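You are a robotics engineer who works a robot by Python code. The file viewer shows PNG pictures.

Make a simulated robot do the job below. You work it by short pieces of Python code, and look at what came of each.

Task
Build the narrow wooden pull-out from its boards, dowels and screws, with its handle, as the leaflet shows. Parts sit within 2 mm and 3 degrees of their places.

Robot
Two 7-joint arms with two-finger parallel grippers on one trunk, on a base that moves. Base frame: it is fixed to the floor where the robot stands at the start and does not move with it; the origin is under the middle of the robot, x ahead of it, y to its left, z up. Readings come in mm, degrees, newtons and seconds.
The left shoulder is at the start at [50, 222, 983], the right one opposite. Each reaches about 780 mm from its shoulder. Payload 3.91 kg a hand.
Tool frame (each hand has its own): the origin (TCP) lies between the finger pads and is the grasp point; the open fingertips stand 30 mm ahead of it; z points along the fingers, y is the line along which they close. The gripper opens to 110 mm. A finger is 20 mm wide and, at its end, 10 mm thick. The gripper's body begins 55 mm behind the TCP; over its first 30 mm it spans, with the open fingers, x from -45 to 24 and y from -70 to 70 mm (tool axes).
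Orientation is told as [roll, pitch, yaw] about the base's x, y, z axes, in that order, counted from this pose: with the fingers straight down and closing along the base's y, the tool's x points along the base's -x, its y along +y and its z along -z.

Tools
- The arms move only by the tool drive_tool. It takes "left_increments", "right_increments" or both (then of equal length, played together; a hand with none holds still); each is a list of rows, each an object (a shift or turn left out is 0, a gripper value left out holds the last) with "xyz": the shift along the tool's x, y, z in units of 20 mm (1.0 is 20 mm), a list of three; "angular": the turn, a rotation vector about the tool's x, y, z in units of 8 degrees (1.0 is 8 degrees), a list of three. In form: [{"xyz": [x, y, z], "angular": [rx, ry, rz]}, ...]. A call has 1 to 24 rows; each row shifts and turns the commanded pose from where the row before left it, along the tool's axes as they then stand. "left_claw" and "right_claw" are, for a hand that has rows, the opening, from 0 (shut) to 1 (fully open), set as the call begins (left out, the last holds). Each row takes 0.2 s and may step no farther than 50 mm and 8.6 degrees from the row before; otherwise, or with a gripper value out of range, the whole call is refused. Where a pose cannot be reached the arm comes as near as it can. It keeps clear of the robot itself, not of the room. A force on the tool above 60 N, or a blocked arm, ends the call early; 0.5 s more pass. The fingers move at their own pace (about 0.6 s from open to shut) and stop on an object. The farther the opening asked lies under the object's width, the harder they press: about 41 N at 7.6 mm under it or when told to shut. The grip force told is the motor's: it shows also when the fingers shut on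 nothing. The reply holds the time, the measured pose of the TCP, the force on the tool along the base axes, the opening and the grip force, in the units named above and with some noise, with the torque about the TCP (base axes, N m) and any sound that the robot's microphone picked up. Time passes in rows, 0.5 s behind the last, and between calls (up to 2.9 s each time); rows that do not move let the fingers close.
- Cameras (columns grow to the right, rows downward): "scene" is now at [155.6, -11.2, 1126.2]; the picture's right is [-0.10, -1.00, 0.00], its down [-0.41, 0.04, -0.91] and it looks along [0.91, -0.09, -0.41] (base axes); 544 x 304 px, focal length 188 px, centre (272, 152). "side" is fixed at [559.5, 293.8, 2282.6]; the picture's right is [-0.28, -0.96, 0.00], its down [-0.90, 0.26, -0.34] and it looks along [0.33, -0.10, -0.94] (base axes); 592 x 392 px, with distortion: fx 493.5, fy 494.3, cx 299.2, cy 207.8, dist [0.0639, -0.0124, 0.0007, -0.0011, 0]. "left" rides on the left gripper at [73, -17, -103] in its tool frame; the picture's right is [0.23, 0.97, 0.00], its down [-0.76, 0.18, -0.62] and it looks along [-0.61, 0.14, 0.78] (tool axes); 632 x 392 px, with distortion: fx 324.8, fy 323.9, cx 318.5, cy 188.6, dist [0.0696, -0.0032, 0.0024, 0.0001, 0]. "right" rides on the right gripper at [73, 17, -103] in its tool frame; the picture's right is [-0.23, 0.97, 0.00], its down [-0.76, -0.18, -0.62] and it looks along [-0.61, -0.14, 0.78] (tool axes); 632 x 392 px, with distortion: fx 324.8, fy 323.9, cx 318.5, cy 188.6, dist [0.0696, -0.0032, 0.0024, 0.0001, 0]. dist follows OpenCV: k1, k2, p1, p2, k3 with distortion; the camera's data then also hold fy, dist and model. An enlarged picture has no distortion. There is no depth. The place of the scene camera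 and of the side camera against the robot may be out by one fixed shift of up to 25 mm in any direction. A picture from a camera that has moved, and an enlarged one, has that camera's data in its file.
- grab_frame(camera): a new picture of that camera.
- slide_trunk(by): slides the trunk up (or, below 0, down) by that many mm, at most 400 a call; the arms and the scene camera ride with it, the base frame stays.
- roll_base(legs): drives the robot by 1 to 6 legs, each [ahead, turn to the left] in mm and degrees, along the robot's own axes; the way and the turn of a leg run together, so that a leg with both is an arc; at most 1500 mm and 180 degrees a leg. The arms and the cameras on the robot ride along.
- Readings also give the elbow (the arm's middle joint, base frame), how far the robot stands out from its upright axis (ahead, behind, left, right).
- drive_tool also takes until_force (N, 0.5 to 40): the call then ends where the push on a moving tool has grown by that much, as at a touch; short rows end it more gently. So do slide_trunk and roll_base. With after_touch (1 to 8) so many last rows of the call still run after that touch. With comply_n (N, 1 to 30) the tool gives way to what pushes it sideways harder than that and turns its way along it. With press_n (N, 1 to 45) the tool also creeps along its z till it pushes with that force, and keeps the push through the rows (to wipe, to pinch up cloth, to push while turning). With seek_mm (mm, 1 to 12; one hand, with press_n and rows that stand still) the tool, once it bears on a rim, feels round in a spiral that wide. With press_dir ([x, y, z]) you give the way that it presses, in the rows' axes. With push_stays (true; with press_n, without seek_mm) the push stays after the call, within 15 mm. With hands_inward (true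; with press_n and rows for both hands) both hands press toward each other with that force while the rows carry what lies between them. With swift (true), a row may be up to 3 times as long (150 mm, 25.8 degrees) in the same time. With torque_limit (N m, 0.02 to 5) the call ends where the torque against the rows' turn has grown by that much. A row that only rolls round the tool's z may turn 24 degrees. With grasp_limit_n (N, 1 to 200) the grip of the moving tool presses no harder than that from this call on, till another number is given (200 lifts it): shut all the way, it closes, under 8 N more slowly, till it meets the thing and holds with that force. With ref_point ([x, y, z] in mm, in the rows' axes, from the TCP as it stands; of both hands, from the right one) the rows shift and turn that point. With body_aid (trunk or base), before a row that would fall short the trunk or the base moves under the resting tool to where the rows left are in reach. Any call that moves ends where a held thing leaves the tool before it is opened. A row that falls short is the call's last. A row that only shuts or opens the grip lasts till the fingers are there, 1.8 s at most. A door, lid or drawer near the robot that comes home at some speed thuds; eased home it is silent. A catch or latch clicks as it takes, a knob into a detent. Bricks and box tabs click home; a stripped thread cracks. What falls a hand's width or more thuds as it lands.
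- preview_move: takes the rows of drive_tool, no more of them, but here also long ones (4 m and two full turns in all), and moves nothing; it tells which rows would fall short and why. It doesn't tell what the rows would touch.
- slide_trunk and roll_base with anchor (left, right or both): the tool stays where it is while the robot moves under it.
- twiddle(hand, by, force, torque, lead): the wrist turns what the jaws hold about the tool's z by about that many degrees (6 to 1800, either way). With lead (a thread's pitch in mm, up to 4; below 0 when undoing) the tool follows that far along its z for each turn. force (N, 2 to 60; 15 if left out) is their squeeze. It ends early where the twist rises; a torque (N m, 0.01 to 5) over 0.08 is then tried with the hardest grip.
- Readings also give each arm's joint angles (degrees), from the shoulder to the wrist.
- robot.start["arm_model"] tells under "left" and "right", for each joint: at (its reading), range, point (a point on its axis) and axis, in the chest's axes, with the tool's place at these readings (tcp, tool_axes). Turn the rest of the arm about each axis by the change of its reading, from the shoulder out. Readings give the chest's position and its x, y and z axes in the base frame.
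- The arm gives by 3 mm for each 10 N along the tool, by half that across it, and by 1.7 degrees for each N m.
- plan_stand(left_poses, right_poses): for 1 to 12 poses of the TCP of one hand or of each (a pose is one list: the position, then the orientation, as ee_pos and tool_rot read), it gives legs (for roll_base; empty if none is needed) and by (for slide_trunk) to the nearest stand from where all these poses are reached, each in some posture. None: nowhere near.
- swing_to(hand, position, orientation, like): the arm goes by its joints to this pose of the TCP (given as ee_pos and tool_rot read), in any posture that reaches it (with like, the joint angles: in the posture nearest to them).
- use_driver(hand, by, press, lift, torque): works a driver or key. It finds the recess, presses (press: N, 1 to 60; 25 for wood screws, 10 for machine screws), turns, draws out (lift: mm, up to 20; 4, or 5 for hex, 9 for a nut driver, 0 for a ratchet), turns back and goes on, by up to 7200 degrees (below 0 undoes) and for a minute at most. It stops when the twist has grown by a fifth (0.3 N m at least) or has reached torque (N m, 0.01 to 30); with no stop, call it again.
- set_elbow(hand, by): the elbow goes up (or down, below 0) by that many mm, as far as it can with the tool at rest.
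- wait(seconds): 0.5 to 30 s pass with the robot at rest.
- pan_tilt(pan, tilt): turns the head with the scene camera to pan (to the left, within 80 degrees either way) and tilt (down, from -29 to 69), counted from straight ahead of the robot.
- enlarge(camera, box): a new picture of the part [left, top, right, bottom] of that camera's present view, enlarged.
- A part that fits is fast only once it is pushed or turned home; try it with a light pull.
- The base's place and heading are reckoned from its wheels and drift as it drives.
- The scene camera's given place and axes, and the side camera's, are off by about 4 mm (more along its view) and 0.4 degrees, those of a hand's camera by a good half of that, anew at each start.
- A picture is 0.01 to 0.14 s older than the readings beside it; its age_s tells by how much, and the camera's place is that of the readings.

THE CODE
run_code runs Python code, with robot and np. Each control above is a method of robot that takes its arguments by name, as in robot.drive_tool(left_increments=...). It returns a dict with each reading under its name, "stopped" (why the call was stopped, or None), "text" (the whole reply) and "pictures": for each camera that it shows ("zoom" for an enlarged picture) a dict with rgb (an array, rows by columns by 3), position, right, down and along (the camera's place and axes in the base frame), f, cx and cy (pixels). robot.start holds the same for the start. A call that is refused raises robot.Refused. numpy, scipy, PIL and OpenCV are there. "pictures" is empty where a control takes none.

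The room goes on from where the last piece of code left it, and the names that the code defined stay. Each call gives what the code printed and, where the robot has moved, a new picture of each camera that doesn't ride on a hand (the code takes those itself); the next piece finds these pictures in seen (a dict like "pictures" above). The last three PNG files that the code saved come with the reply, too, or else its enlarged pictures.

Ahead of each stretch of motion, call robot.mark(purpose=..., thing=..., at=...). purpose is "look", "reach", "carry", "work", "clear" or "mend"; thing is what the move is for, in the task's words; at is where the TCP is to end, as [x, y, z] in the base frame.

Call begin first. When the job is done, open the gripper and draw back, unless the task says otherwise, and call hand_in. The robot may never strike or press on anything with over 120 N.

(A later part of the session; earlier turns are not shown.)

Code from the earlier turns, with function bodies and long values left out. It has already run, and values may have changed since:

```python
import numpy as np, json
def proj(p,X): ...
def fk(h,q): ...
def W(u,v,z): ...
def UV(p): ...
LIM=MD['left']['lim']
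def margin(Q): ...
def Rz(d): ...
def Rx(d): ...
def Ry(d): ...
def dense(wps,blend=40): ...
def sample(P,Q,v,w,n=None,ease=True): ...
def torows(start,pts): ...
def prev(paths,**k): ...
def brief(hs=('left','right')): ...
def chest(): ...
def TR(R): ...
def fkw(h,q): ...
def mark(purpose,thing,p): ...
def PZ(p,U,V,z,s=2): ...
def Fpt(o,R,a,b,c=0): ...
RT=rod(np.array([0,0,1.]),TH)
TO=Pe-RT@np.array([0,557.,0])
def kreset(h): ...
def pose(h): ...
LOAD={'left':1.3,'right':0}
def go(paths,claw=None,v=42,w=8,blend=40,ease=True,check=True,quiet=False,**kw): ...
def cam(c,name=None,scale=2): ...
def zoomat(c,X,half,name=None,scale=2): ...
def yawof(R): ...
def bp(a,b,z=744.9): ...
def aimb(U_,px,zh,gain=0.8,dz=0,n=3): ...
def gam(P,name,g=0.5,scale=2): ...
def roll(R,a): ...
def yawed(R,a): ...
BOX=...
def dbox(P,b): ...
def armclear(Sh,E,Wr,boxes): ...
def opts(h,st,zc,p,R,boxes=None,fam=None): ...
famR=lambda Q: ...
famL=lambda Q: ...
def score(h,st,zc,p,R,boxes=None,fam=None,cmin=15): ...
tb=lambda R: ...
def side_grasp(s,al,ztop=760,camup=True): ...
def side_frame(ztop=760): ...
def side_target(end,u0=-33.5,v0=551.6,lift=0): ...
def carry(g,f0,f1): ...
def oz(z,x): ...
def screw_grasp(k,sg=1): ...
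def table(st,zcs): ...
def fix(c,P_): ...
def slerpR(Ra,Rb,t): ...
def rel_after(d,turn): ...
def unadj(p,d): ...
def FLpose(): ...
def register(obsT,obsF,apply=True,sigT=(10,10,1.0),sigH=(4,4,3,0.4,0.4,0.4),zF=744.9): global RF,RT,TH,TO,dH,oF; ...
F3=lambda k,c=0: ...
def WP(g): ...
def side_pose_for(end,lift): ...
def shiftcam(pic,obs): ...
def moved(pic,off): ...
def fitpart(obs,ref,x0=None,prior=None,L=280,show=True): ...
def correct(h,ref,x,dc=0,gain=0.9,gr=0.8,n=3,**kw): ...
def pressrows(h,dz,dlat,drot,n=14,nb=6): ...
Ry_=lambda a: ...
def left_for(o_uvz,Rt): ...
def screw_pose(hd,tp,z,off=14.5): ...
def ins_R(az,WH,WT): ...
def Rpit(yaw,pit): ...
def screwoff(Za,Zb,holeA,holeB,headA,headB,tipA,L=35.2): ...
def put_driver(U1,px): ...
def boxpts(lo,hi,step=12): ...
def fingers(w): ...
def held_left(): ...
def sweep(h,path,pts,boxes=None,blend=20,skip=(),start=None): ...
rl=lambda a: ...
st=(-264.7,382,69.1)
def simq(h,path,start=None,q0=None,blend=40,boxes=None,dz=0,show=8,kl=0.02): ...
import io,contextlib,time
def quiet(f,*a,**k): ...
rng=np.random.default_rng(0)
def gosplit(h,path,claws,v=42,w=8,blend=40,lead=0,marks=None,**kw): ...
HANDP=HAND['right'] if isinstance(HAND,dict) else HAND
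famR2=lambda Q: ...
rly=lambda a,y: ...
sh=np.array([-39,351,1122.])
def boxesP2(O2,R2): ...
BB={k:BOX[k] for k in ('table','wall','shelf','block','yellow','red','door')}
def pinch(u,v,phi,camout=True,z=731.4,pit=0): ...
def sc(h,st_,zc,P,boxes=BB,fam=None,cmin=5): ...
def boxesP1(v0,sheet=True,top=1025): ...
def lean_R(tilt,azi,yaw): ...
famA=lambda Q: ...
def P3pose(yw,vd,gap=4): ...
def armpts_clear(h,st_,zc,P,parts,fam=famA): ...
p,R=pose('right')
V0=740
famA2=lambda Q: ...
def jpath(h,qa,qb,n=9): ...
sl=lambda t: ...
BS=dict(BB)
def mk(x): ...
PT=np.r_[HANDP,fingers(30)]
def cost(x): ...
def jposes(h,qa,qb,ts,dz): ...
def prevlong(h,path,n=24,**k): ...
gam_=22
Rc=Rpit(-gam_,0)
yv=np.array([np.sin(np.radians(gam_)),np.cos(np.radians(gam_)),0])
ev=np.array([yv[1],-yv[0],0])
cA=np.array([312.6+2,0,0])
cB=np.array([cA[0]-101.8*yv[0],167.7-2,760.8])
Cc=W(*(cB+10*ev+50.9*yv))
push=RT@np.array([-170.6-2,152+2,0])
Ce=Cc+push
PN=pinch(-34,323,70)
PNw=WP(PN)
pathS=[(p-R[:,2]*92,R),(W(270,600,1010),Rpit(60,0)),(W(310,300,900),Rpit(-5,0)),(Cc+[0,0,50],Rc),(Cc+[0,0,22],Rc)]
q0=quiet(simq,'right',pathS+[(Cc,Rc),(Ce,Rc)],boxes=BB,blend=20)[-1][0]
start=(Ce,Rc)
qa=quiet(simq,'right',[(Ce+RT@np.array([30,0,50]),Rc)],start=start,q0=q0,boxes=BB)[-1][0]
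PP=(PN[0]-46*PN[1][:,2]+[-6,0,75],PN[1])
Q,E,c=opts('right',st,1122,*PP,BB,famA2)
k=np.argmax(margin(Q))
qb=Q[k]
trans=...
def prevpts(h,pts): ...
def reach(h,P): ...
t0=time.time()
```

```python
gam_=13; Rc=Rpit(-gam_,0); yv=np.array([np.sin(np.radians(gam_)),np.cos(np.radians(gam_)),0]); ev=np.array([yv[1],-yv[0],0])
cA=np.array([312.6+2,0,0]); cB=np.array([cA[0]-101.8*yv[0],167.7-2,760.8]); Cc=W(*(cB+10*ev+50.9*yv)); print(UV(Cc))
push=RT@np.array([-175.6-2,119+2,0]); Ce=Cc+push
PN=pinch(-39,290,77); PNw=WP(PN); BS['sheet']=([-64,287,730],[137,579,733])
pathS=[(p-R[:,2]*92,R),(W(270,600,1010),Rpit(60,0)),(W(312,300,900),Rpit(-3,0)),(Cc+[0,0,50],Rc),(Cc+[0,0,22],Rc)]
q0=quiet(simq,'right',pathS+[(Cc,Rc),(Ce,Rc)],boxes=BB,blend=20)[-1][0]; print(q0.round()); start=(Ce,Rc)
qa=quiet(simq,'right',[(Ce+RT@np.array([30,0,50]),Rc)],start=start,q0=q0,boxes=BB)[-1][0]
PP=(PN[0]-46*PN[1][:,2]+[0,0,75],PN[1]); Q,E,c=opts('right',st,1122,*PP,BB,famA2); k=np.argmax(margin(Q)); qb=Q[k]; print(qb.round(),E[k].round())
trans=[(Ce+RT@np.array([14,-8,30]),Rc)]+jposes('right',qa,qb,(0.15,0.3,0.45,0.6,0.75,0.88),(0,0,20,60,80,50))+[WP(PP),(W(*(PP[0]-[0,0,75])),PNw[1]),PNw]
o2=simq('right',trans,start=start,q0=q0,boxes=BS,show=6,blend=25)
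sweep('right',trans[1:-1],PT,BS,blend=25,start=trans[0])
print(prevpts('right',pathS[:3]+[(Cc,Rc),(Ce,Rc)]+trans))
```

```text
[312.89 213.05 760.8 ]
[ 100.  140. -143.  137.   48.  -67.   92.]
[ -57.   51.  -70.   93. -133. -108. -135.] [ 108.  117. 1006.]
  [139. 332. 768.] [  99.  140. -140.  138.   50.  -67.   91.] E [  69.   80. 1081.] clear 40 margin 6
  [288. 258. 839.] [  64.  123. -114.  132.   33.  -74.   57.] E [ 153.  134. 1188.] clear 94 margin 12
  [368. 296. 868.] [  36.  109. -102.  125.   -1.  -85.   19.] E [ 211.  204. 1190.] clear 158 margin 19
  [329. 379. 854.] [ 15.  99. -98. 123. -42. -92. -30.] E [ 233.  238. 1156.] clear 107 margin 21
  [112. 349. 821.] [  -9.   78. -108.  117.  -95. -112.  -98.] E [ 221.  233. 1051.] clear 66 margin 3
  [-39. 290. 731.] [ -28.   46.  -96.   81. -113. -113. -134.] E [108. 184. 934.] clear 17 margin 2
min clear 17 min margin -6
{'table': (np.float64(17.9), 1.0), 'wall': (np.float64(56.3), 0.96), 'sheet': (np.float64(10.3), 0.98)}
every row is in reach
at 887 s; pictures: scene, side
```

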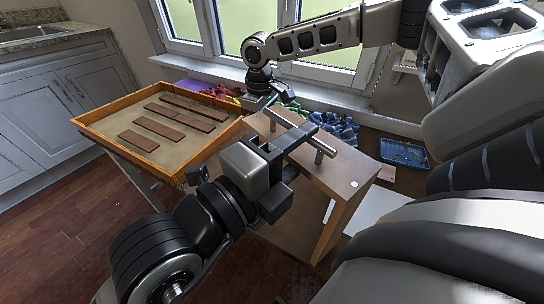

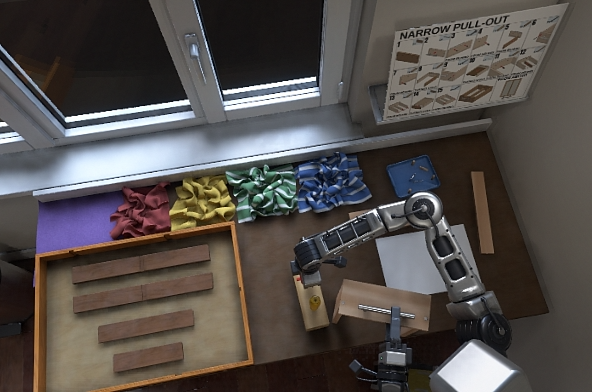

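```python
def sheet_in_tool(Pt,corner,th):
    "corner: the sheet's near/-v corner (table), th: heading of its length; returns origin, axes (L,Wd,N) in the tool"
    Rs=Rz(th); return Pt[1].T@(np.array(corner)-Pt[0]),Pt[1].T@Rs
HO,HR=sheet_in_tool(PN,[-64,287,731.4],90)
SHP=boxpts([0,-201,-1.5],[292,0,1.5])@HR.T+HO
def sheet_pose(o,Rf,lift):
    "tool pose with the sheet's lower edge lift above its seat"
    Rs=Rf@np.c_[[0,0,-1.],[0,-1,0],[-1,0,0]]; Rt=Rs@HR.T; return Fpt(o,Rf,-100.5,76.3,286+lift)-Rt@HO,Rt
oP,RP=W(-36,V0,744.9),RT.copy(); Ttop=sheet_pose(oP,RP,300); print(UV(Ttop[0]),RT.T@Ttop[1])
B1=boxesP1(V0,sheet=False); B1['back']=BOX['back']
Q,E,c=opts('right',st,1122,UV(Ttop[0]),RT.T@Ttop[1],B1,famR2); k=np.argmax(margin(Q)); qt=Q[k]; print(qt.round())
qp=np.array([-45,46,-80,81,-120,-108,-130.])
jpath('right',qp,qt,11)
car=[(PNw[0]+[0,0,70],PNw[1])]+jposes('right',qp,qt,(0.15,0.3,0.45,0.6,0.75,0.9),(80,80,80,80,80,60))+[Ttop]
sweep('right',car[1:],np.r_[HANDP,SHP],B1,start=car[0],blend=30)
o2=simq('right',car,start=PNw,q0=qp,boxes=B1,show=10,blend=30)
```

```text
[  40.3  664.5 1327.9] [[-0.   -1.    0.  ]
 [-0.97  0.    0.22]
 [-0.22  0.   -0.97]]
[ 161.   31. -119.   77.  139. -105.   21.]
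   [-47. 244. 744.] [ 0.24  0.96 -0.1 ] E [ 92. 138. 971.]
   [ 41. 345. 678.] [ 0.53  0.85 -0.05] E [109. 199. 923.]
   [127. 446. 655.] [ 0.77  0.64 -0.01] E [131. 273. 899.]
   [200. 541. 669.] [ 0.92  0.39 -0.02] E [154. 352. 904.]
   [252. 624. 714.] [ 0.98  0.13 -0.11] E [176. 426. 938.]
   [278. 693. 785.] [ 0.96 -0.06 -0.27] E [192. 485. 998.]
   [278. 745. 878.] [ 0.86 -0.17 -0.48] E [ 200.  522. 1076.]
   [252. 773. 987.] [ 0.7  -0.17 -0.7 ] E [ 197.  531. 1165.]
   [ 200.  773. 1107.] [ 0.49 -0.08 -0.87] E [ 182.  510. 1251.]
   [ 127.  740. 1227.] [ 0.25  0.07 -0.97] E [ 157.  462. 1325.]
   [  39.  669. 1335.] [-0.    0.22 -0.97] E [ 124.  391. 1376.]
{'table': (np.float64(0.0), 0.05), 'block': (np.float64(0.0), 0.14), 'yellow': (np.float64(0.0), 0.39), 'red': (np.float64(0.0), 0.4), 'sL': (np.float64(7.0), 0.98), 'sR': (np.float64(0.0), 0.38), 'front': (np.float64(29.6), 0.39), 'back': (np.float64(12.9), 0.12)}
  [-39. 290. 739.] [ -40.   46.  -78.   83. -122. -106. -131.] E [100. 153. 959.] clear 24 margin 9
  [ 25. 345. 771.] [ -39.   55.  -73.  102. -110. -105. -127.] E [136. 165. 980.] clear 27 margin 10
  [118. 437. 744.] [ -29.   52.  -59.  105.  -86.  -99. -115.] E [139. 194. 952.] clear -19 margin 16
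  [200. 543. 753.] [ -14.   43.  -44.  103.  -67.  -93. -109.] E [126. 246. 907.] clear -21 margin 22
  [258. 644. 816.] [   5.   29.  -29.   98.  -53.  -94. -109.] E [103. 344. 868.] clear -29 margin 21
  [275. 718. 916.] [  29.   15.  -17.   91.  -49. -104. -107.] E [ 81. 474. 885.] clear -7 margin 11
  [ 255.  760. 1038.] [  54.    3.   -6.   82.  -50. -118. -100.] E [ 62. 584. 970.] clear -26 margin -3
  [ 206.  769. 1162.] [  78.   -6.    5.   71.  -54. -131.  -87.] E [  38.  638. 1086.] clear 6 margin -16
  [ 135.  742. 1273.] [  99.  -13.   17.   65.  -58. -144.  -72.] E [   5.  641. 1193.] clear 105 margin -29
  [  40.  664. 1328.] [ 108.  -20.   22.   80.  -70. -163.  -67.] E [ -36.  632. 1235.] clear 137 margin -48
min clear -43 min margin -48
at 887 s; pictures: none, as the robot has not moved
```

```python
def RS(yaw,pit):
    "tool orientation for the sheet heading yaw (table), its far end dipped by pit"
    return TR(Rz(yaw)@Ry(pit)@HR.T)
print(np.abs(RS(90,0)-PNw[1]).max(), np.abs(RS(180,90)-Ttop[1]).max())
car=[(PNw[0]+[0,0,60],PNw[1]),(W(90,360,900),RS(82,0)),(W(230,500,1040),RS(82,8)),(W(260,580,1190),RS(90,50)),(W(190,620,1330),RS(125,85)),(Ttop[0]+[0,0,20],Ttop[1]),Ttop]
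sweep('right',car[1:],np.r_[HANDP,SHP],B1,start=car[0],blend=30)
o2=simq('right',car,start=PNw,q0=qp,boxes=B1,show=12,blend=30)
print(prevpts('right',pathS[:3]+[(Cc,Rc),(Ce,Rc)]+trans[2:]+car+[sheet_pose(oP,RP,0)]))
ps=sample(*dense([PNw]+car,30),6,1.5,ease=False)[0]
print('sheet to shoulder',min(np.linalg.norm((SHP@R_.T+p_-TO)@RT-sh,axis=1).min() for p_,R_ in ps))
```

```text
0.0 1.3877787807814457e-16
{'table': (np.float64(19.8), 0.02), 'yellow': (np.float64(0.0), 0.23), 'red': (np.float64(0.0), 0.24), 'sL': (np.float64(13.9), 0.99), 'sR': (np.float64(1.9), 0.12)}
  [-39. 290. 739.] [ -40.   46.  -78.   83. -122. -106. -131.] E [100. 153. 959.] clear 24 margin 9
  [ -5. 308. 820.] [ -45.   61.  -78.  106. -123. -106. -139.] E [ 156.  162. 1014.] clear 57 margin 9
  [ 63. 345. 877.] [ -45.   79.  -76.  122. -116. -110. -138.] E [ 210.  203. 1071.] clear 99 margin 5
  [128. 398. 938.] [ -40.  102.  -77.  138. -104. -112. -130.] E [ 246.  276. 1157.] clear 167 margin 3
  [183. 453. 993.] [ -30.  127.  -77.  146.  -87. -106. -111.] E [ 223.  346. 1268.] clear 226 margin -2
  [ 232.  507. 1053.] [-19. 154. -71. 146. -74. -87. -86.] E [ 129.  387. 1373.] clear 226 margin -7
  [ 249.  551. 1136.] [-14. 187. -66. 133. -91. -62. -42.] E [ -30.  434. 1417.] clear 226 margin -40
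  [ 247.  587. 1216.] [ -14.  196.  -61.  110. -123.  -67.  -10.] E [ -73.  452. 1409.] clear 226 margin -49
  [ 213.  607. 1284.] [ -11.  196.  -53.   90. -144.  -82.   -4.] E [ -79.  441. 1412.] clear 226 margin -49
  [ 162.  628. 1333.] [  -8.  194.  -39.   75. -158.  -94.   -8.] E [ -76.  425. 1417.] clear 226 margin -47
  [  97.  648. 1341.] [  -1.  191.  -21.   76. -163.  -95.  -16.] E [ -79.  391. 1423.] clear 226 margin -44
  [  40.  664. 1328.] [   3.  186.   -4.   80. -169.  -92.  -23.] E [ -67.  368. 1426.] clear 226 margin -39
min clear 24 min margin -50
right hand would fall short: row 16, 17, 18, 19, 20, 21 (row 16: joint 4 at its end (1 is at the shoulder); short by 99.0 mm and 4.0 degrees; another posture of the arm reaches the last pose; with body_aid the robot looks for a place from which the rows are in reach)
sheet to shoulder 235.8623475070759
at 889 s; pictures: scene, side
```

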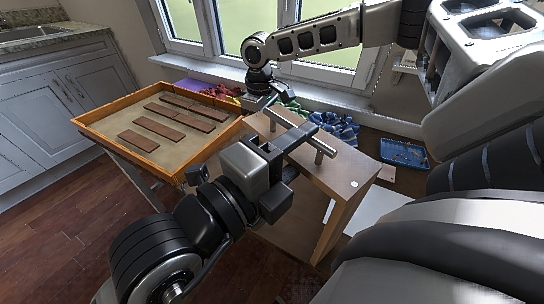

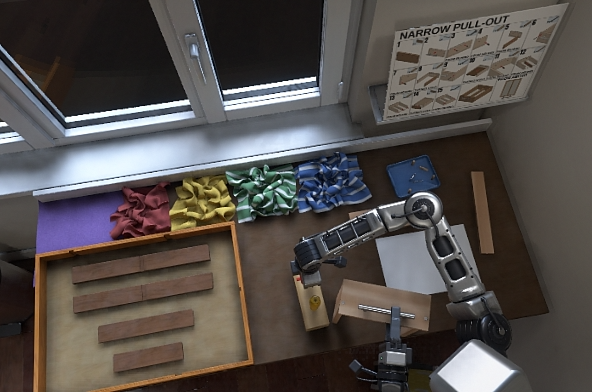

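```python
def simq2(h,poses,q0,dz=0):
    o,C=chest(); o=o+[0,0,dz]; q=np.array(q0,float); Qs=[];Es=[];Ws=[]; I7=np.eye(7); I6=1e-4*np.eye(6)
    for p_,R_ in poses:
        pc=C.T@(p_-o); Rc_=C.T@R_
        for it in range(3):
            x,R,P,A=fk(h,q); M=Rc_@R.T; e=np.r_[(pc-x)/300,0.5*(M[2,1]-M[1,2]),0.5*(M[0,2]-M[2,0]),0.5*(M[1,0]-M[0,1])]
            J=np.r_[np.cross(A,x-P).T/300,A.T]; Jp=J.T@np.linalg.inv(J@J.T+I6); dq=np.degrees(Jp@e)
            if it<2:
                qn=q+dq; g=np.maximum(0,9-(qn-LIM[:,0]))-np.maximum(0,9-(LIM[:,1]-qn)); g[3]=0
                if g.any():
                    N=I7-Jp@J; d=N@g; s=(g@g)/max(g@d,1e-6)*0.35; d=d*s; n=np.abs(d).max(); dq=dq+(d if n<4 else d*4/n)
            q=q+dq
        Qs.append(q.copy()); Es.append(C@P[3]+o); Ws.append(p_-190*R_[:,2])
    return np.array(Qs),(np.array(Es)-TO)@RT,(np.array(Ws)-TO)@RT
def armclear2(Sh,E,Wr,boxes):
    ts=np.linspace(0,1,6)[None,:,None]; up=Sh+(E[:,None]-Sh)*ts; fo=E[:,None]+(Wr-E)[:,None]*ts
    ru=np.linspace(66,52,6)[None]; rf=np.array([52,46,42,42,42,44])[None]
    return min(min((dbox(up,b)-ru).min(),(dbox(fo,b)-rf).min()) for b in boxes.values())
def pathcheck(h,start,path,q0,pts,boxes,blend=30,skip0=1,skip1=1,show=0,aboxes=None):
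    poses=sample(*dense([start]+list(path),blend),22,5,ease=False)[0]
    Q,E,Wr=simq2(h,poses,q0); Sh=UV(chest()[0]+chest()[1]@np.array([50,222.2*(1 if h=='left' else -1),0]))
    X=np.array([(pts@R_.T+p_-TO)@RT for p_,R_ in poses[skip0:len(poses)-skip1]]); cl={k:dbox(X,b).min() for k,b in boxes.items()}
    ca=armclear2(Sh,E,Wr,aboxes or boxes); m=min(margin(Q).min(),np.abs(Q[:,5]).min()-20)
    if show:
        for i in np.linspace(0,len(Q)-1,show).round().astype(int): print('  ',UV(poses[i][0]).round(),Q[i].round(),'E',E[i].round(),round(margin(Q[i])))
        print({k:round(v) for k,v in cl.items() if v<50},'arm',round(ca),'margin',round(m),'n',len(Q))
    return m,min(cl.values()),ca,len(Q),Q
def search(mk,x,sg,ev,T=50,cm=8,cc=22,ca=15):
    def cost(x):
        m,c,a,n,Q=ev(mk(x)); return -min(m,cm)-0.5*min(c,cc)-0.5*min(a,ca)+n*0.2,round(m),round(c),round(a),n
    x=np.array(x,float); best=cost(x); t0=time.time(); k=0
    while time.time()-t0<T:
        y=x+rng.normal(size=len(x))*sg*(rng.random(len(x))<0.25)*rng.choice([0.4,1,2]); c=cost(y); k+=1
        if c[0]<best[0]: x,best=y,c
    print(k,'tries',x.round().tolist(),best); return x
def RS3(yaw,pit,rol): return TR(Rz(yaw)@Ry(pit)@Rx(rol)@HR.T)
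B1['cloths']=([455,380,730],[620,1300,800]); B1['sill']=([560,-15,730],[700,1800,2500]); B1['head']=([-330,330,1100],[-130,530,1330])
gx,gy=np.meshgrid(np.linspace(0,292,8),np.linspace(-201,0,6)); SHP=np.c_[gx.ravel(),gy.ravel(),0*gx.ravel()]@HR.T+HO
PTS=np.r_[HANDP[::6],SHP]
mkc=lambda x:[(PNw[0]+[0,0,55],PNw[1])]+[(W(*x[6*i:6*i+3]),RS3(*x[6*i+3:6*i+6])) for i in range(len(x)//6)]+[(Ttop[0]+[0,0,14],Ttop[1])]
evc=lambda P:pathcheck('right',PNw,P,qp,PTS,B1,skip0=3,skip1=0)
sg6=np.array([20,20,20,8,8,8]*4)
for g in ([60,400,830,70,-10,0, 140,540,930,72,-25,0, 290,610,1060,80,25,0, 240,640,1290,110,75,0],[60,400,820,55,0,0, 190,520,880,35,-10,0, 290,600,1080,50,40,0, 230,640,1290,100,80,0]):
    xc=search(mkc,g,sg6,evc,T=55); pathcheck('right',PNw,mkc(xc),qp,PTS,B1,skip0=3,skip1=0,show=10)
```

```text
365 tries [71.0, 393.0, 830.0, 60.0, -8.0, 24.0, 113.0, 505.0, 985.0, 63.0, -22.0, 0.0, 290.0, 607.0, 1049.0, 75.0, 7.0, -13.0, 281.0, 675.0, 1290.0, 120.0, 50.0, -2.0] (np.float64(6.272683558710856), -4, 2, 24, 54)
   [-39. 290. 753.] [ -41.   48.  -79.   87. -123. -106. -133.] E [107. 152. 967.] 9
   [ 31. 355. 814.] [ -45.   57.  -67.  111. -113. -106. -124.] E [142. 157. 999.] 9
   [ 87. 435. 887.] [ -41.   64.  -56.  131. -103. -106. -135.] E [ 172.  180. 1013.] 9
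   [123. 509. 986.] [ -33.   77.  -45.  145.  -94. -102. -155.] E [ 215.  220. 1053.] -1
   [ 229.  572. 1027.] [ -22.  125.  -42.  144.  -52.  -94. -125.] E [ 221.  333. 1272.] 0
   [ 289.  618. 1087.] [   2.  141.  -44.  132.  -54.  -46. -109.] E [ 146.  291. 1353.] 6
   [ 284.  652. 1208.] [  39.   96.   -6.  105.  -76.   62. -110.] E [ 235.  244. 1166.] 39
   [ 245.  674. 1298.] [ -12.  125.   38.   74.  -43.   83. -137.] E [ 199.  320. 1304.] 22
   [ 143.  669. 1320.] [ -13.  136.   45.   78.  -39.   93. -150.] E [ 164.  343. 1346.] 11
   [  40.  664. 1342.] [ -25.  146.   73.   76.  -47.  110. -155.] E [ 140.  407. 1361.] 1
{'table': 16, 'yellow': 37, 'red': 2, 'sL': 28, 'sR': 14, 'sill': 40} arm 24 margin -4 n 54
439 tries [41.0, 398.0, 842.0, 37.0, -5.0, 5.0, 188.0, 523.0, 872.0, 41.0, -20.0, -9.0, 309.0, 536.0, 1050.0, 77.0, 23.0, -13.0, 273.0, 613.0, 1248.0, 92.0, 69.0, 0.0] (np.float64(0.1999640744967479), -3, 14, 24, 60)
   [-39. 290. 753.] [ -41.   48.  -79.   87. -123. -106. -133.] E [107. 152. 967.] 9
   [  6. 350. 818.] [ -52.   46.  -59.  112. -115. -107. -142.] E [ 90. 127. 986.] 8
   [ 68. 421. 848.] [ -46.   37.  -44.  124. -104. -105. -155.] E [ 59. 138. 948.] 10
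   [183. 516. 874.] [ -31.   47.  -30.  118.  -92.  -93. -161.] E [122. 192. 938.] 11
   [253. 529. 967.] [ -43.  123.  -35.  140.  -44. -106. -128.] E [ 240.  370. 1229.] 4
   [ 302.  550. 1087.] [ 19. 149. -54. 132. -76. -17. -88.] E [  92.  230. 1366.] -2
   [ 280.  597. 1207.] [ 16. 111.  15. 105. -75.  83. -90.] E [ 213.  243. 1242.] 32
   [ 205.  628. 1275.] [  -2.  130.   33.   90.  -54.   91. -116.] E [ 174.  299. 1329.] 17
   [ 129.  645. 1306.] [  -8.  138.   44.   86.  -45.   96. -137.] E [ 153.  330. 1355.] 9
   [  40.  664. 1342.] [ -25.  146.   74.   76.  -47.  111. -155.] E [ 141.  408. 1360.] 1
{'table': 35, 'red': 24, 'sL': 28, 'sR': 15, 'sill': 14} arm 24 margin -3 n 60
at 889 s; pictures: none, as the robot has not moved
```

```python
def pathcheck(h,start,path,q0,pts,boxes,blend=30,skip0=1,skip1=1,show=0,aboxes=None,sing=None):
    poses=sample(*dense([start]+list(path),blend),22,5,ease=False)[0]
    Q,E,Wr=simq2(h,poses,q0); Sh=UV(chest()[0]+chest()[1]@np.array([50,222.2*(1 if h=='left' else -1),0]))
    X=np.array([(pts@R_.T+p_-TO)@RT for p_,R_ in poses[skip0:len(poses)-skip1]]); cl={k:dbox(X,b).min() for k,b in boxes.items()}
    ca=armclear2(Sh,E,Wr,aboxes or {k:b for k,b in boxes.items() if k!='head'}); m=margin(Q).min()
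    if sing: m=min(m,np.abs(Q[:,5]).min()-sing)
    if show:
        for i in np.linspace(0,len(Q)-1,show).round().astype(int): print('  ',UV(poses[i][0]).round(),Q[i].round(),'E',E[i].round(),round(margin(Q[i])))
        print({k:round(v) for k,v in cl.items() if v<50},'arm',round(ca),'margin',round(m),'n',len(Q))
    return m,min(cl.values()),ca,len(Q),Q
def evc(P):
    m,c,a,n,Q=pathcheck('right',PNw,P,qp,PTS,B1,skip0=3,skip1=0); return m-(0 if Q[-1,0]>90 else 15),c,a,n,Q
B1['head']=([-330,330,1130],[-130,540,1330])
g=[70,360,830,95,0,0, 110,470,960,125,-8,0, 110,600,1120,170,5,0, 70,650,1290,180,55,0]
pathcheck('right',PNw,mkc(np.array(g)),qp,PTS,B1,skip0=3,skip1=0,show=12)
xc=search(mkc,g,sg6,evc,T=100); pathcheck('right',PNw,mkc(xc),qp,PTS,B1,skip0=3,skip1=0,show=14);
```

```text
[-39. 290. 753.] [ -41.   48.  -79.   87. -123. -106. -133.] E [107. 152. 967.] 9
   [ 10. 321. 806.] [ -41.   64.  -78.  104. -122. -103. -135.] E [ 169.  173. 1016.] 12
   [ 72. 369. 841.] [ -38.   81.  -75.  114. -118.  -99. -128.] E [ 218.  216. 1074.] 16
   [ 88. 410. 889.] [ -34.   95.  -72.  122. -121.  -95. -121.] E [ 241.  255. 1131.] 20
   [107. 465. 954.] [ -29.  113.  -65.  127. -124.  -93. -106.] E [ 242.  305. 1211.] 17
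   [ 110.  520. 1021.] [ -25.  133.  -54.  127. -126.  -92.  -88.] E [ 206.  358. 1298.] 14
   [ 110.  575. 1089.] [ -15.  140.  -37.  118. -134.  -89.  -61.] E [ 174.  349. 1337.] 7
   [ 101.  611. 1159.] [  -5.  141.  -20.  109. -146.  -84.  -37.] E [ 155.  321. 1353.] 6
   [  85.  631. 1225.] [   0.  142.   -2.  100. -163.  -82.  -16.] E [ 139.  304. 1363.] 1
   [  74.  645. 1274.] [  -1.  152.    4.   90. -166.  -88.  -12.] E [  96.  327. 1393.] -5
   [  57.  656. 1313.] [  -0.  164.    8.   81. -174.  -92.  -10.] E [  41.  344. 1416.] -17
   [  40.  664. 1342.] [   1.  175.   11.   76. -182.  -94.  -11.] E [ -15.  356. 1427.] -28
{'table': 9, 'block': 25, 'yellow': 0, 'red': 0, 'sL': 7, 'sR': 0} arm 36 margin -28 n 43
1211 tries [65.0, 376.0, 854.0, 100.0, 3.0, -6.0, 126.0, 462.0, 956.0, 132.0, 5.0, -8.0, 78.0, 599.0, 1120.0, 172.0, 32.0, -3.0, 55.0, 587.0, 1313.0, 183.0, 70.0, 0.0] (np.float64(39.29084413780542), -39, 0, 37, 39)
   [-39. 290. 753.] [ -41.   48.  -79.   87. -123. -106. -133.] E [107. 152. 966.] 9
   [-13. 311. 803.] [ -42.   60.  -79.  102. -124. -103. -138.] E [ 154.  164. 1006.] 12
   [ 31. 348. 832.] [ -40.   74.  -77.  113. -121.  -99. -138.] E [ 200.  196. 1050.] 16
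   [ 72. 386. 865.] [ -38.   89.  -74.  121. -119.  -95. -134.] E [ 234.  238. 1107.] 20
   [ 99. 424. 910.] [ -35.  107.  -71.  125. -122.  -91. -124.] E [ 247.  293. 1184.] 19
   [122. 463. 957.] [ -32.  124.  -64.  126. -125.  -90. -110.] E [ 230.  345. 1254.] 18
   [ 112.  503. 1005.] [ -22.  140.  -60.  130. -128.  -83.  -98.] E [ 182.  367. 1328.] 7
   [ 102.  530. 1038.] [  -6.  143.  -53.  130. -138.  -72.  -79.] E [ 153.  316. 1354.] 4
   [  88.  571. 1086.] [   5.  140.  -35.  125. -154.  -65.  -49.] E [ 144.  279. 1351.] 7
   [  75.  598. 1142.] [   4.  145.  -18.  117. -160.  -71.  -34.] E [ 124.  293. 1371.] 2
   [  67.  594. 1206.] [  11.  148.   -7.  111. -169.  -77.  -19.] E [  98.  270. 1380.] -5
   [  60.  590. 1270.] [  12.  157.   -1.  100. -172.  -88.  -16.] E [  55.  275. 1401.] -10
   [  51.  610. 1321.] [   8.  159.   13.   87. -182.  -94.   -7.] E [  48.  299. 1409.] -18
   [  40.  664. 1342.] [   1.  171.   16.   76. -187.  -94.   -7.] E [   6.  352. 1424.] -24
{'table': 14, 'block': 32, 'yellow': 0, 'red': 3, 'sL': 20, 'sR': 0} arm 37 margin -24 n 39
at 889 s; pictures: none, as the robot has not moved
```

```python
SHO=UV(chest()[0]+chest()[1]@np.array([50,-222.2,0]))
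B1['trunk']=([-420,250,300],[-125,500,1130])
def jseg(h,qa,qb,pts,boxes,n=None):
    n=n or int(np.abs(qb-qa).max()/7)+3; X=[];E=[];Wr=[];T=[]
    for t in np.linspace(0,1,n):
        x,Rr,P=fkw(h,qa*(1-t)+qb*t); X.append((pts@Rr.T+x-TO)@RT); E.append(UV(P[3])); Wr.append(UV(x-190*Rr[:,2])); T.append(UV(x))
    X=np.array(X);T=np.array(T);E=np.array(E);Wr=np.array(Wr); cl={k:dbox(X,b).min() for k,b in boxes.items()}
    # the sheet against the arm itself
    ts=np.linspace(0,1,5)[None,:,None]; up=SHO+(E[:,None]-SHO)*ts; cl['arm']=(np.linalg.norm(X[:,-48:,None]-up[:,None],axis=3)-70).min()
    ca=armclear2(SHO,E,Wr,{k:b for k,b in boxes.items() if k not in('head','trunk')})
    d=T[-1]-T[0]; s=np.clip((T-T[0])@d/(d@d),0,1); dev=np.linalg.norm(T-T[0]-s[:,None]*d,axis=1).max(); sink=min(T[0,2],T[-1,2])-T[:,2].min()
    return cl,ca,dev,sink,T
Pl=(PNw[0]+RT@np.array([25,10,75]),PNw[1]); ql=simq2('right',sample(*dense([PNw,Pl],5),22,5,ease=False)[0],qp)[0][-1]; print(ql.round())
Tpre=(Ttop[0]+[0,0,30],Ttop[1]); Q,E,c=opts('right',st,1122,UV(Tpre[0]),RT.T@Tpre[1],{'sR':B1['sR']},lambda Q:Q[:,0]>90); 
goals=[Q[np.argmax(margin(Q)-99*(Q[:,5]>0))],Q[np.argmax(margin(Q)-99*(Q[:,5]<0))]]; print(np.round(goals),margin(np.array(goals)))
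def jcost(vias,qg):
    qs=[ql]+list(vias)+[qg]; c=0; mc=999; Ls=0; md=0
    for a,b in zip(qs[:-1],qs[1:]):
        cl,ca,dev,sink,T=jseg('right',a,b,PTS,B1); m=min(min(cl.values()),ca+10); mc=min(mc,m); md=max(md,dev)
        c+=sum(max(0,35-v) for v in cl.values())+max(0,25-ca)+max(0,dev-130)*0.3+max(0,sink-25)*0.5; Ls+=np.linalg.norm(np.diff(T,axis=0),axis=1).sum()+np.abs(b-a).sum()
    c+=sum(max(0,6-margin(v))*3 for v in vias); return c+Ls/200,round(mc),round(md),round(Ls)
res=[]
for qg in goals:
  for nv in (1,2):
    t0=time.time(); pop=[]
    while time.time()-t0<8:
        v=np.array([ql+(qg-ql)*(i+1)/(nv+1)+rng.normal(size=7)*35 for i in range(nv)]); v=np.clip(v,LIM[:,0]+7,LIM[:,1]-7); pop.append((jcost(v,qg),v))
    pop.sort(key=lambda a:a[0][0]); best,v=pop[0]
    while time.time()-t0<30:
        y=np.clip(v+rng.normal(size=v.shape)*rng.choice([3,8,18])*(rng.random(v.shape)<0.4),LIM[:,0]+6,LIM[:,1]-6); c=jcost(y,qg)
        if c[0]<best[0]: best,v=c,y
    print(qg.round(),nv,best,v.round().tolist()); res.append((best,v,qg))
```

```text
[ -44.   59.  -79.  101. -124. -106. -137.]
[[ 163.   27. -122.   68.  142. -109.   16.]
 [ 163.   27. -122.   68.  -38.  109. -164.]] [6.46 6.46]
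[ 163.   27. -122.   68.  142. -109.   16.] 1 (np.float64(218.58677120583243), 0, 155, 1897) [[87.0, 62.0, -95.0, 138.0, -42.0, -109.0, -90.0]]
[ 163.   27. -122.   68.  142. -109.   16.] 2 (np.float64(143.61892962197007), 0, 129, 2569) [[-60.0, 33.0, -41.0, 138.0, -4.0, -73.0, -6.0], [139.0, 13.0, -123.0, 129.0, 48.0, -37.0, -22.0]]
[ 163.   27. -122.   68.  -38.  109. -164.] 1 (np.float64(174.3250657937346), 0, 264, 2097) [[85.0, 141.0, -113.0, 138.0, -156.0, -37.0, -144.0]]
[ 163.   27. -122.   68.  -38.  109. -164.] 2 (np.float64(112.71748950677248), 0, 130, 2385) [[58.0, 141.0, -101.0, 134.0, -152.0, -93.0, -166.0], [164.0, -12.0, -121.0, 112.0, -98.0, 63.0, -166.0]]
at 889 s; pictures: none, as the robot has not moved
```

```python
B2={k:v for k,v in B1.items() if k!='trunk'}
for mid in ((W(60,370,835),RS3(100,0,0)),(W(20,420,850),RS3(125,0,0))):
    print('sheet clear',{k:round(dbox((SHP@mid[1].T+mid[0]-TO)@RT,b).min()) for k,b in B2.items() if dbox((SHP@mid[1].T+mid[0]-TO)@RT,b).min()<50})
    Q,E,c=opts('right',st,1122,UV(mid[0]),RT.T@mid[1],{'table':BOX['table']},lambda Q:(Q[:,5]<0)&(Q[:,1]<100))
    print([(q.round().astype(int).tolist(),e.round().astype(int).tolist()) for q,e in zip(Q,E) if margin(q)>3][::2])
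```

```text
sheet clear {'block': 35, 'yellow': 4, 'red': 1, 'sR': 5}
[([-62, 79, -48, 116, -122, -92, -127], [210, 192, 1075]), ([-26, 81, -88, 116, -119, -98, -130], [223, 220, 1063]), ([12, 79, -129, 116, -115, -104, -133], [232, 248, 1049]), ([-61, -19, 49, 116, 133, -79, -26], [-202, 150, 972]), ([154, 99, 92, 116, -119, -98, -130], [223, 220, 1063])]
sheet clear {'yellow': 43, 'sR': 0}
[([32, 89, -133, 122, -132, -76, -122], [238, 242, 1099]), ([-53, -14, 48, 122, 120, -92, -13], [-172, 160, 934]), ([-58, -9, 43, 122, 124, -86, -17], [-156, 135, 951]), ([-62, -4, 38, 122, 128, -80, -21], [-137, 113, 969])]
at 889 s; pictures: none, as the robot has not moved
```

```python
B3={k:v for k,v in B2.items() if k not in ('sL','sR','front','lhand')}; B3['big']=BOX['big']; B3['trunk']=([-420,250,300],[-150,500,1130])
def evc(P):
    m,c,a,n,Q=pathcheck('right',PNw,P,qp,PTS,B3,skip0=3,skip1=0,aboxes={k:B3[k] for k in ('table','wall','block','yellow','red')}); return m-(0 if Q[-1,0]>90 else 15),c,a,n,Q
for g in ([-25,420,800,105,0,0, -70,660,815,135,0,0, -120,740,930,160,55,0, -40,700,1200,180,88,0],
          [-25,420,810,105,0,20, -50,680,820,110,0,60, -100,760,900,140,50,50, -40,700,1200,180,88,0]):
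    pathcheck('right',PNw,mkc(np.array(g)),qp,PTS,B3,skip0=3,skip1=0,show=10)
    xc=search(mkc,g,sg6,evc,T=55); pathcheck('right',PNw,mkc(xc),qp,PTS,B3,skip0=3,skip1=0,show=12);
```

```text
[-39. 290. 753.] [ -41.   48.  -79.   87. -123. -106. -133.] E [107. 152. 967.] 9
   [-28. 398. 798.] [ -33.   64.  -77.  112. -123.  -85. -138.] E [ 174.  190. 1002.] 30
   [-41. 506. 805.] [ -18.   66.  -72.  120. -119.  -60. -135.] E [194. 225. 997.] 24
   [-65. 635. 814.] [   6.   59.  -70.  116. -121.  -31. -119.] E [197. 288. 961.] 28
   [-88. 688. 856.] [  -3.   44.  -34.  127. -120.   26. -126.] E [148. 286. 908.] 17
   [-113.  728.  913.] [  30.   31.  -42.  128. -126.   76. -109.] E [144. 437. 911.] 16
   [ -98.  729. 1004.] [  55.   24.  -42.  123. -111.  103. -107.] E [146. 534. 983.] 12
   [ -61.  711. 1129.] [  91.   30.  -54.  113.  -83.  109. -111.] E [ 181.  552. 1147.] 6
   [ -23.  692. 1230.] [ 123.   35.  -74.   99.  -65.  108. -128.] E [ 180.  495. 1273.] 7
   [  40.  664. 1342.] [ 157.   33. -111.   76.  -45.  109. -157.] E [ 135.  401. 1366.] 6
{'table': 9, 'block': 0, 'yellow': 13, 'big': 45, 'trunk': 6} arm 29 margin 6 n 51
568 tries [-10.0, 411.0, 833.0, 121.0, 3.0, -8.0, -72.0, 557.0, 810.0, 149.0, 0.0, -5.0, -90.0, 724.0, 921.0, 158.0, 39.0, 6.0, -30.0, 715.0, 1193.0, 178.0, 105.0, 9.0] (np.float64(-13.587816651294217), 8, 15, 36, 46)
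   [-39. 290. 753.] [ -41.   48.  -79.   87. -123. -106. -133.] E [107. 152. 967.] 9
   [-26. 343. 807.] [ -38.   65.  -79.  107. -128.  -93. -140.] E [ 174.  181. 1014.] 22
   [-16. 421. 830.] [ -27.   80.  -75.  119. -131.  -72. -135.] E [ 220.  224. 1063.] 25
   [-48. 502. 819.] [ -12.   75.  -70.  120. -141.  -49. -116.] E [ 219.  240. 1035.] 23
   [-74. 582. 827.] [   8.   70.  -71.  122. -154.  -27.  -91.] E [ 222.  278. 1010.] 10
   [-82. 655. 875.] [  55.   68.  -97.  132. -153.    4.  -69.] E [ 248.  357. 1052.] 11
   [-84. 723. 948.] [ 119.   43. -134.  128. -102.   15.  -80.] E [ 211.  479. 1229.] 13
   [ -66.  720. 1028.] [ 137.   37. -129.  125.  -68.   39. -105.] E [ 178.  459. 1303.] 18
   [ -48.  717. 1108.] [ 147.   30. -122.  115.  -56.   64. -116.] E [ 140.  450. 1346.] 23
   [ -29.  713. 1189.] [ 154.   23. -119.  102.  -54.   85. -129.] E [  99.  444. 1377.] 16
   [   5.  690. 1266.] [ 157.   30. -116.   92.  -49.   96. -144.] E [ 123.  411. 1372.] 13
   [  40.  664. 1342.] [ 160.   32. -116.   76.  -42.  107. -159.] E [ 127.  393. 1373.] 8
{'table': 15, 'block': 15, 'yellow': 32, 'big': 50, 'trunk': 15} arm 36 margin 8 n 46
   [-39. 290. 753.] [ -41.   48.  -79.   87. -123. -106. -133.] E [107. 152. 967.] 9
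   [-28. 396. 806.] [ -32.   67.  -79.  116. -120.  -83. -125.] E [ 184.  194. 1014.] 28
   [-37. 549. 815.] [ -14.   66.  -70.  129.  -96.  -52. -113.] E [197. 234. 994.] 15
   [-52. 679. 823.] [   7.   54.  -64.  126.  -57.  -31. -120.] E [187. 300. 944.] 18
   [-77. 723. 863.] [  60.   52.  -94.  131.   13.  -42. -166.] E [ 229.  432. 1029.] 6
   [-95. 755. 923.] [ 135.    6. -151.  120.   64.   -4. -167.] E [  56.  553. 1329.] -4
   [ -77.  737. 1017.] [ 157.    3. -156.  119.    7.   23. -131.] E [  13.  478. 1395.] -9
   [ -58.  718. 1111.] [ 157.   23. -137.  112.  -34.   53. -123.] E [ 100.  430. 1381.] 10
   [ -23.  693. 1230.] [ 162.   29. -126.   99.  -37.   82. -150.] E [ 116.  396. 1380.] 8
   [  40.  664. 1342.] [ 161.   32. -118.   76.  -41.  106. -159.] E [ 124.  391. 1375.] 9
{'table': 0, 'block': 0, 'yellow': 39, 'big': 31, 'trunk': 7} arm 37 margin -11 n 58
493 tries [19.0, 494.0, 835.0, 111.0, -1.0, 44.0, -29.0, 643.0, 833.0, 108.0, -9.0, 68.0, -61.0, 746.0, 894.0, 153.0, 24.0, 56.0, 36.0, 745.0, 1276.0, 172.0, 68.0, -8.0] (np.float64(-4.899999999999999), 8, 0, 37, 53)
   [-39. 290. 753.] [ -41.   48.  -79.   87. -123. -106. -133.] E [107. 152. 967.] 9
   [-17. 369. 805.] [ -36.   67.  -80.  114. -119.  -89. -124.] E [ 182.  188. 1018.] 26
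   [  7. 451. 824.] [ -25.   80.  -76.  126. -113.  -71. -102.] E [ 221.  226. 1061.] 18
   [ -1. 556. 834.] [ -11.   76.  -67.  129. -104.  -49.  -82.] E [ 221.  243. 1038.] 15
   [-32. 655. 840.] [  2.  62. -61. 125. -87. -29. -82.] E [203. 277. 974.] 19
   [-46. 699. 866.] [  45.   66.  -87.  126.  -35.   -9. -123.] E [ 241.  353. 1030.] 18
   [-57. 734. 887.] [  95.   53. -128.  120.  -11.    0. -131.] E [ 241.  453. 1135.] 19
   [-41. 745. 974.] [ 123.   46. -138.  116.  -24.   21. -120.] E [ 219.  456. 1234.] 9
   [ -14.  745. 1079.] [ 138.   46. -134.  109.  -28.   46. -127.] E [ 207.  426. 1280.] 13
   [  13.  745. 1184.] [ 145.   42. -125.   94.  -30.   69. -142.] E [ 186.  420. 1311.] 22
   [  34.  742. 1267.] [ 148.   36. -120.   79.  -32.   86. -158.] E [ 161.  427. 1337.] 14
   [  40.  664. 1342.] [ 162.   31. -118.   76.  -41.  106. -160.] E [ 123.  390. 1376.] 8
{'table': 0, 'block': 0, 'big': 26, 'trunk': 13} arm 37 margin 8 n 53
at 889 s; pictures: none, as the robot has not moved
```

```python
XC=np.array([-10.0, 411.0, 833.0, 121.0, 3.0, -8.0, -72.0, 557.0, 810.0, 149.0, 0.0, -5.0, -90.0, 724.0, 921.0, 158.0, 39.0, 6.0, -30.0, 715.0, 1193.0, 178.0, 95.0, 5.0])
p,R=pose('right'); LOAD['right']=0
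pathS=[(p-R[:,2]*92,R),(W(270,600,1010),Rpit(60,0)),(W(312,300,900),Rpit(-3,0)),(Cc+[0,0,50],Rc),(Cc+[0,0,20],Rc)]
r=gosplit('right',pathS,[(0,64),(0.35,100)],lead=2,blend=30,marks=[('clear','red driver',pathS[0][0]),('reach','bottom sheet',Cc)])
Hc=cam('right','h.png'); print([(X,(proj(Hc,W(*X,733))*2).round().tolist()) for X in ((312.6,167.7),(280,167.7),(312,250))])
Zs=zoomat('side',W(165,700,850),40,'s1.png')
```

```text
right: uvz [313.77 211.75 780.63] z_ax [-0.  0. -1.] x_ax [-0.98  0.22  0.  ] F [-0.21  0.08 -0.1 ] T [-0.01 -0.    0.  ] w 99.8 g 0.0
    q [97.1, 138.1, -119.5, 98.7, 80.5, -66.6, 45.8] elbow [  83.81   88.03 1088.8 ]
[((312.6, 167.7), [479.0, 297.0]), ((280, 167.7), [399.0, 191.0]), ((312, 250), [773.0, 164.0])]
at 897 s; pictures: scene, side, h.png, s1.png
```

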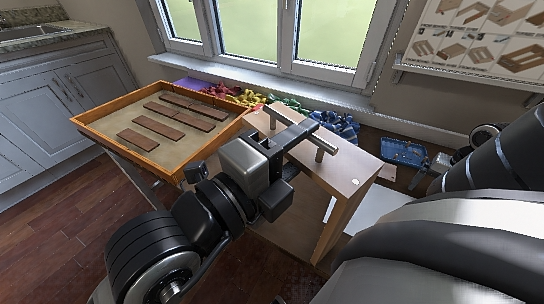

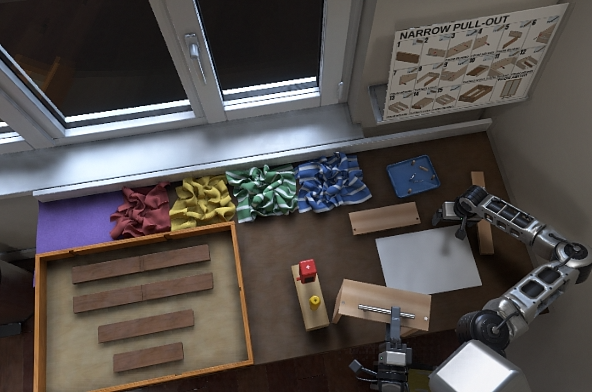

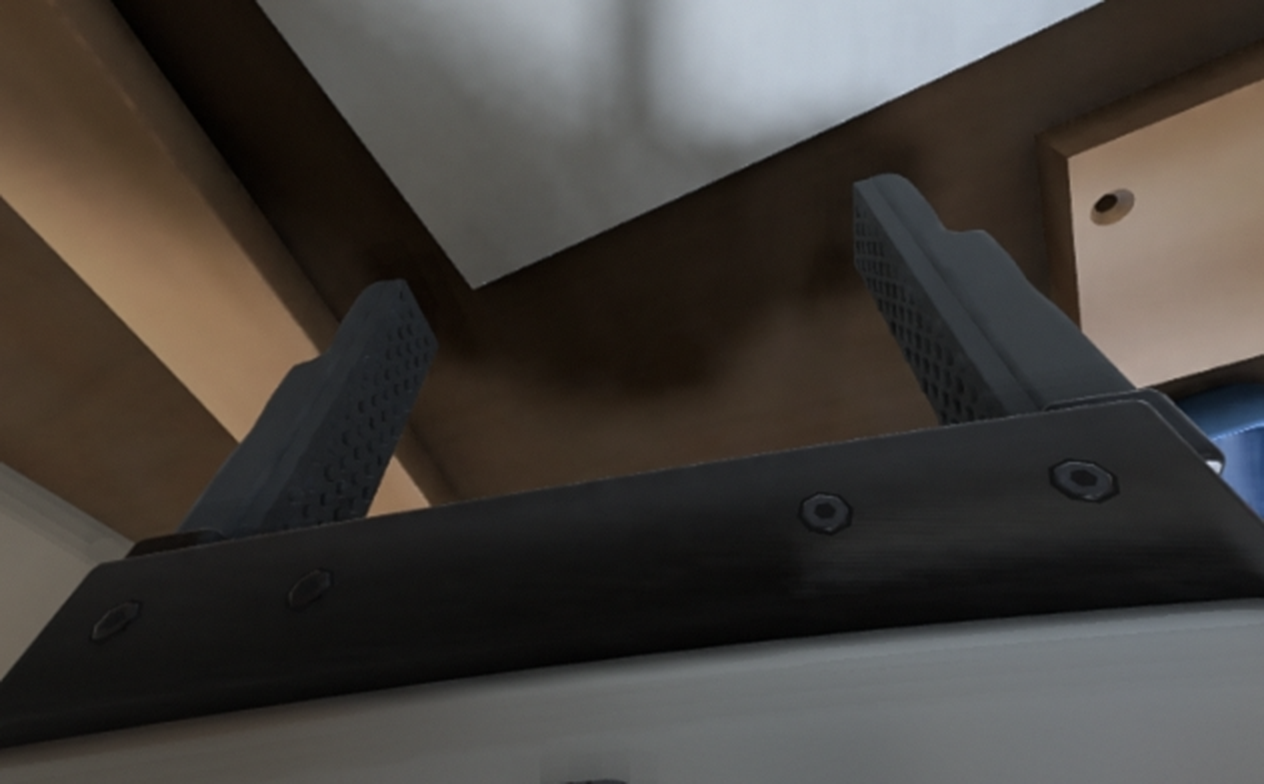

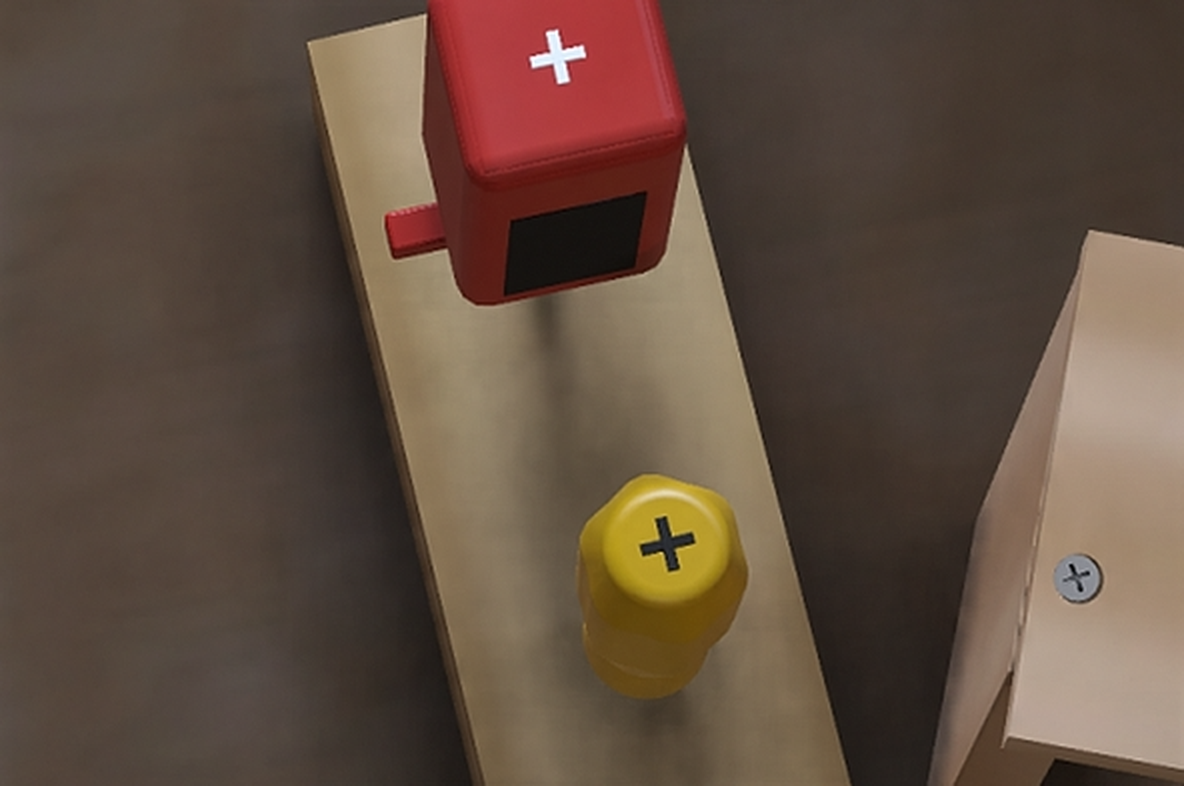

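```python
print(PZ(Hc,473,289,733),PZ(Hc,258,2,733),PZ(Hc,1102,2,733))
kreset('left'); pl,Rl=pose('left')
park=(W(-500,985,900),rly(0,42))
back=[(pl+RT@np.array([-3,-4,18]),Rl),(W(-35,513,1058),rly(180,-17)),(W(-60,545,1062),rly(180,-10)),(W(-62,600,1078),rly(160,-7)),(W(-85,680,1070),rly(105,0)),(W(-250,850,990),rly(40,15)),park]
sweep('left',back[1:],held_left(),start=back[0],blend=22); print(prev({'left':back},blend=22)['text'][:300])
o3=simq('left',back,blend=22,show=8)
Xp=(held_left()@park[1].T+park[0]-TO)@RT; print(Xp.min(0).round(),Xp.max(0).round())
ps=sample(*dense([PNw]+mkc(XC),30),10,3,ease=False)[0]; XS=np.concatenate([(PTS@R_.T+p_-TO)@RT for p_,R_ in ps])
from scipy.spatial import cKDTree
print('sheet sweep to parked frame',cKDTree(XS).query(Xp)[0].min())
El=o3[-1][1]; Wl=UV(park[0]-190*park[1][:,2]); arm=np.r_[np.linspace([-455,508,1122],El,10),np.linspace(El,Wl,10)]; print('to left arm axis',cKDTree(XS).query(arm)[0].min())
P1L=left_for(np.array([-36,V0,744.9]),np.eye(3)); print(prevpts('left',back+[(P1L[0]+RT@np.array([-120,30,20]),P1L[1]),P1L]))
```

```text
[309.8  167.85 733.  ] [237.97 167.86 733.  ] [310.06 316.48 733.  ]
{'table': (np.float64(17.6), 0.0), 'block': (np.float64(10.1), 0.08), 'yellow': (np.float64(47.4), 0.0), 'big': (np.float64(58.2), 0.33), 'sheet': (np.float64(44.4), 0.0)}
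every row is in reach
  [  23.  523. 1043.] [  21.   -5.  -62.  123. -147.   46.   83.] E [-375.  601.  851.] clear 261 margin 17
  [ -61.  573. 1070.] [  17.    5.  -55.  142. -156.   54.   83.] E [-429.  607.  842.] clear 346 margin 2
  [ -72.  635. 1075.] [  30.   18.  -52.  140. -151.   43.   61.] E [-476.  682.  880.] clear 348 margin 4
  [ -92.  687. 1067.] [  37.   33.  -54.  136. -150.   28.   37.] E [-537.  718.  924.] clear 360 margin 8
  [-181.  779. 1023.] [  41.   62.  -60.  131. -149.    2.   11.] E [-654.  705. 1013.] clear 398 margin 13
  [-272.  862.  982.] [  36.   74.  -60.  117. -154.  -20.  -13.] E [-696.  673. 1051.] clear 398 margin 10
  [-386.  923.  941.] [  27.   83.  -58.  105. -144.  -33.  -38.] E [-720.  646. 1083.] clear 398 margin 20
  [-500.  985.  900.] [  23.   81.  -58.   84. -140.  -46.  -56.] E [-718.  646. 1071.] clear 398 margin 24
min clear 261 min margin 1
[-561.  884.  875.] [-349. 1105. 1206.]
sheet sweep to parked frame 165.22371742152876
to left arm axis 363.76041541755205
every row is in reach
at 900 s; pictures: scene, side
```

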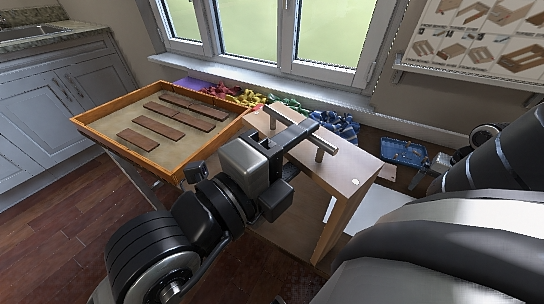

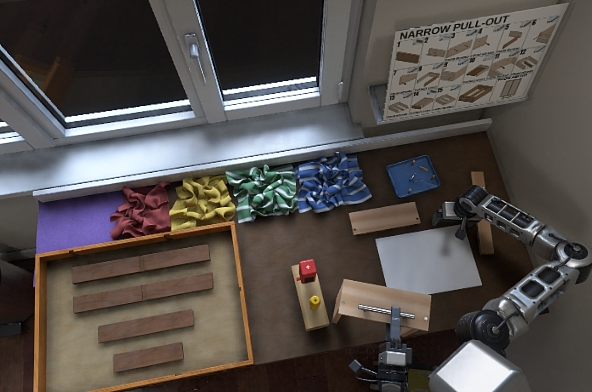

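```python
park=(W(-455,965,880),rly(0,36)); back[-1]=park; back[-2]=(W(-230,840,990),rly(40,12))
Xp=(held_left()@park[1].T+park[0]-TO)@RT; print('sheet sweep to parked frame',cKDTree(XS).query(Xp)[0].min())
mark('carry','front with sides',park[0]); LOAD['left']=8
r=go({'left':back},v=34,w=7,blend=22); brief(['right'])
Hl=cam('left','h.png')
```

```text
sheet sweep to parked frame 113.94442741107828
left: uvz [-454.75  965.29  877.71] z_ax [ 0.85  0.53 -0.01] x_ax [ 0.53 -0.85 -0.01] F [-0.65 -0.56 -7.7 ] T [-0.04  0.33 -0.01] w 50.4 g 40.6
    q [30.9, 77.8, -68.8, 84.9, -142.6, -45.8, -57.6] elbow [-707.82  655.82 1059.8 ]
right: uvz [313.77 211.75 780.63] z_ax [-0.  0. -1.] x_ax [-0.98  0.22  0.  ] F [ 0.43 -0.36 -0.2 ] T [-0.01  0.01 -0.01] w 99.8 g 0.1
    q [97.2, 138.1, -119.5, 98.7, 80.4, -66.6, 45.8] elbow [  83.34   84.37 1089.3 ]
at 908 s; pictures: scene, side, h.png
```

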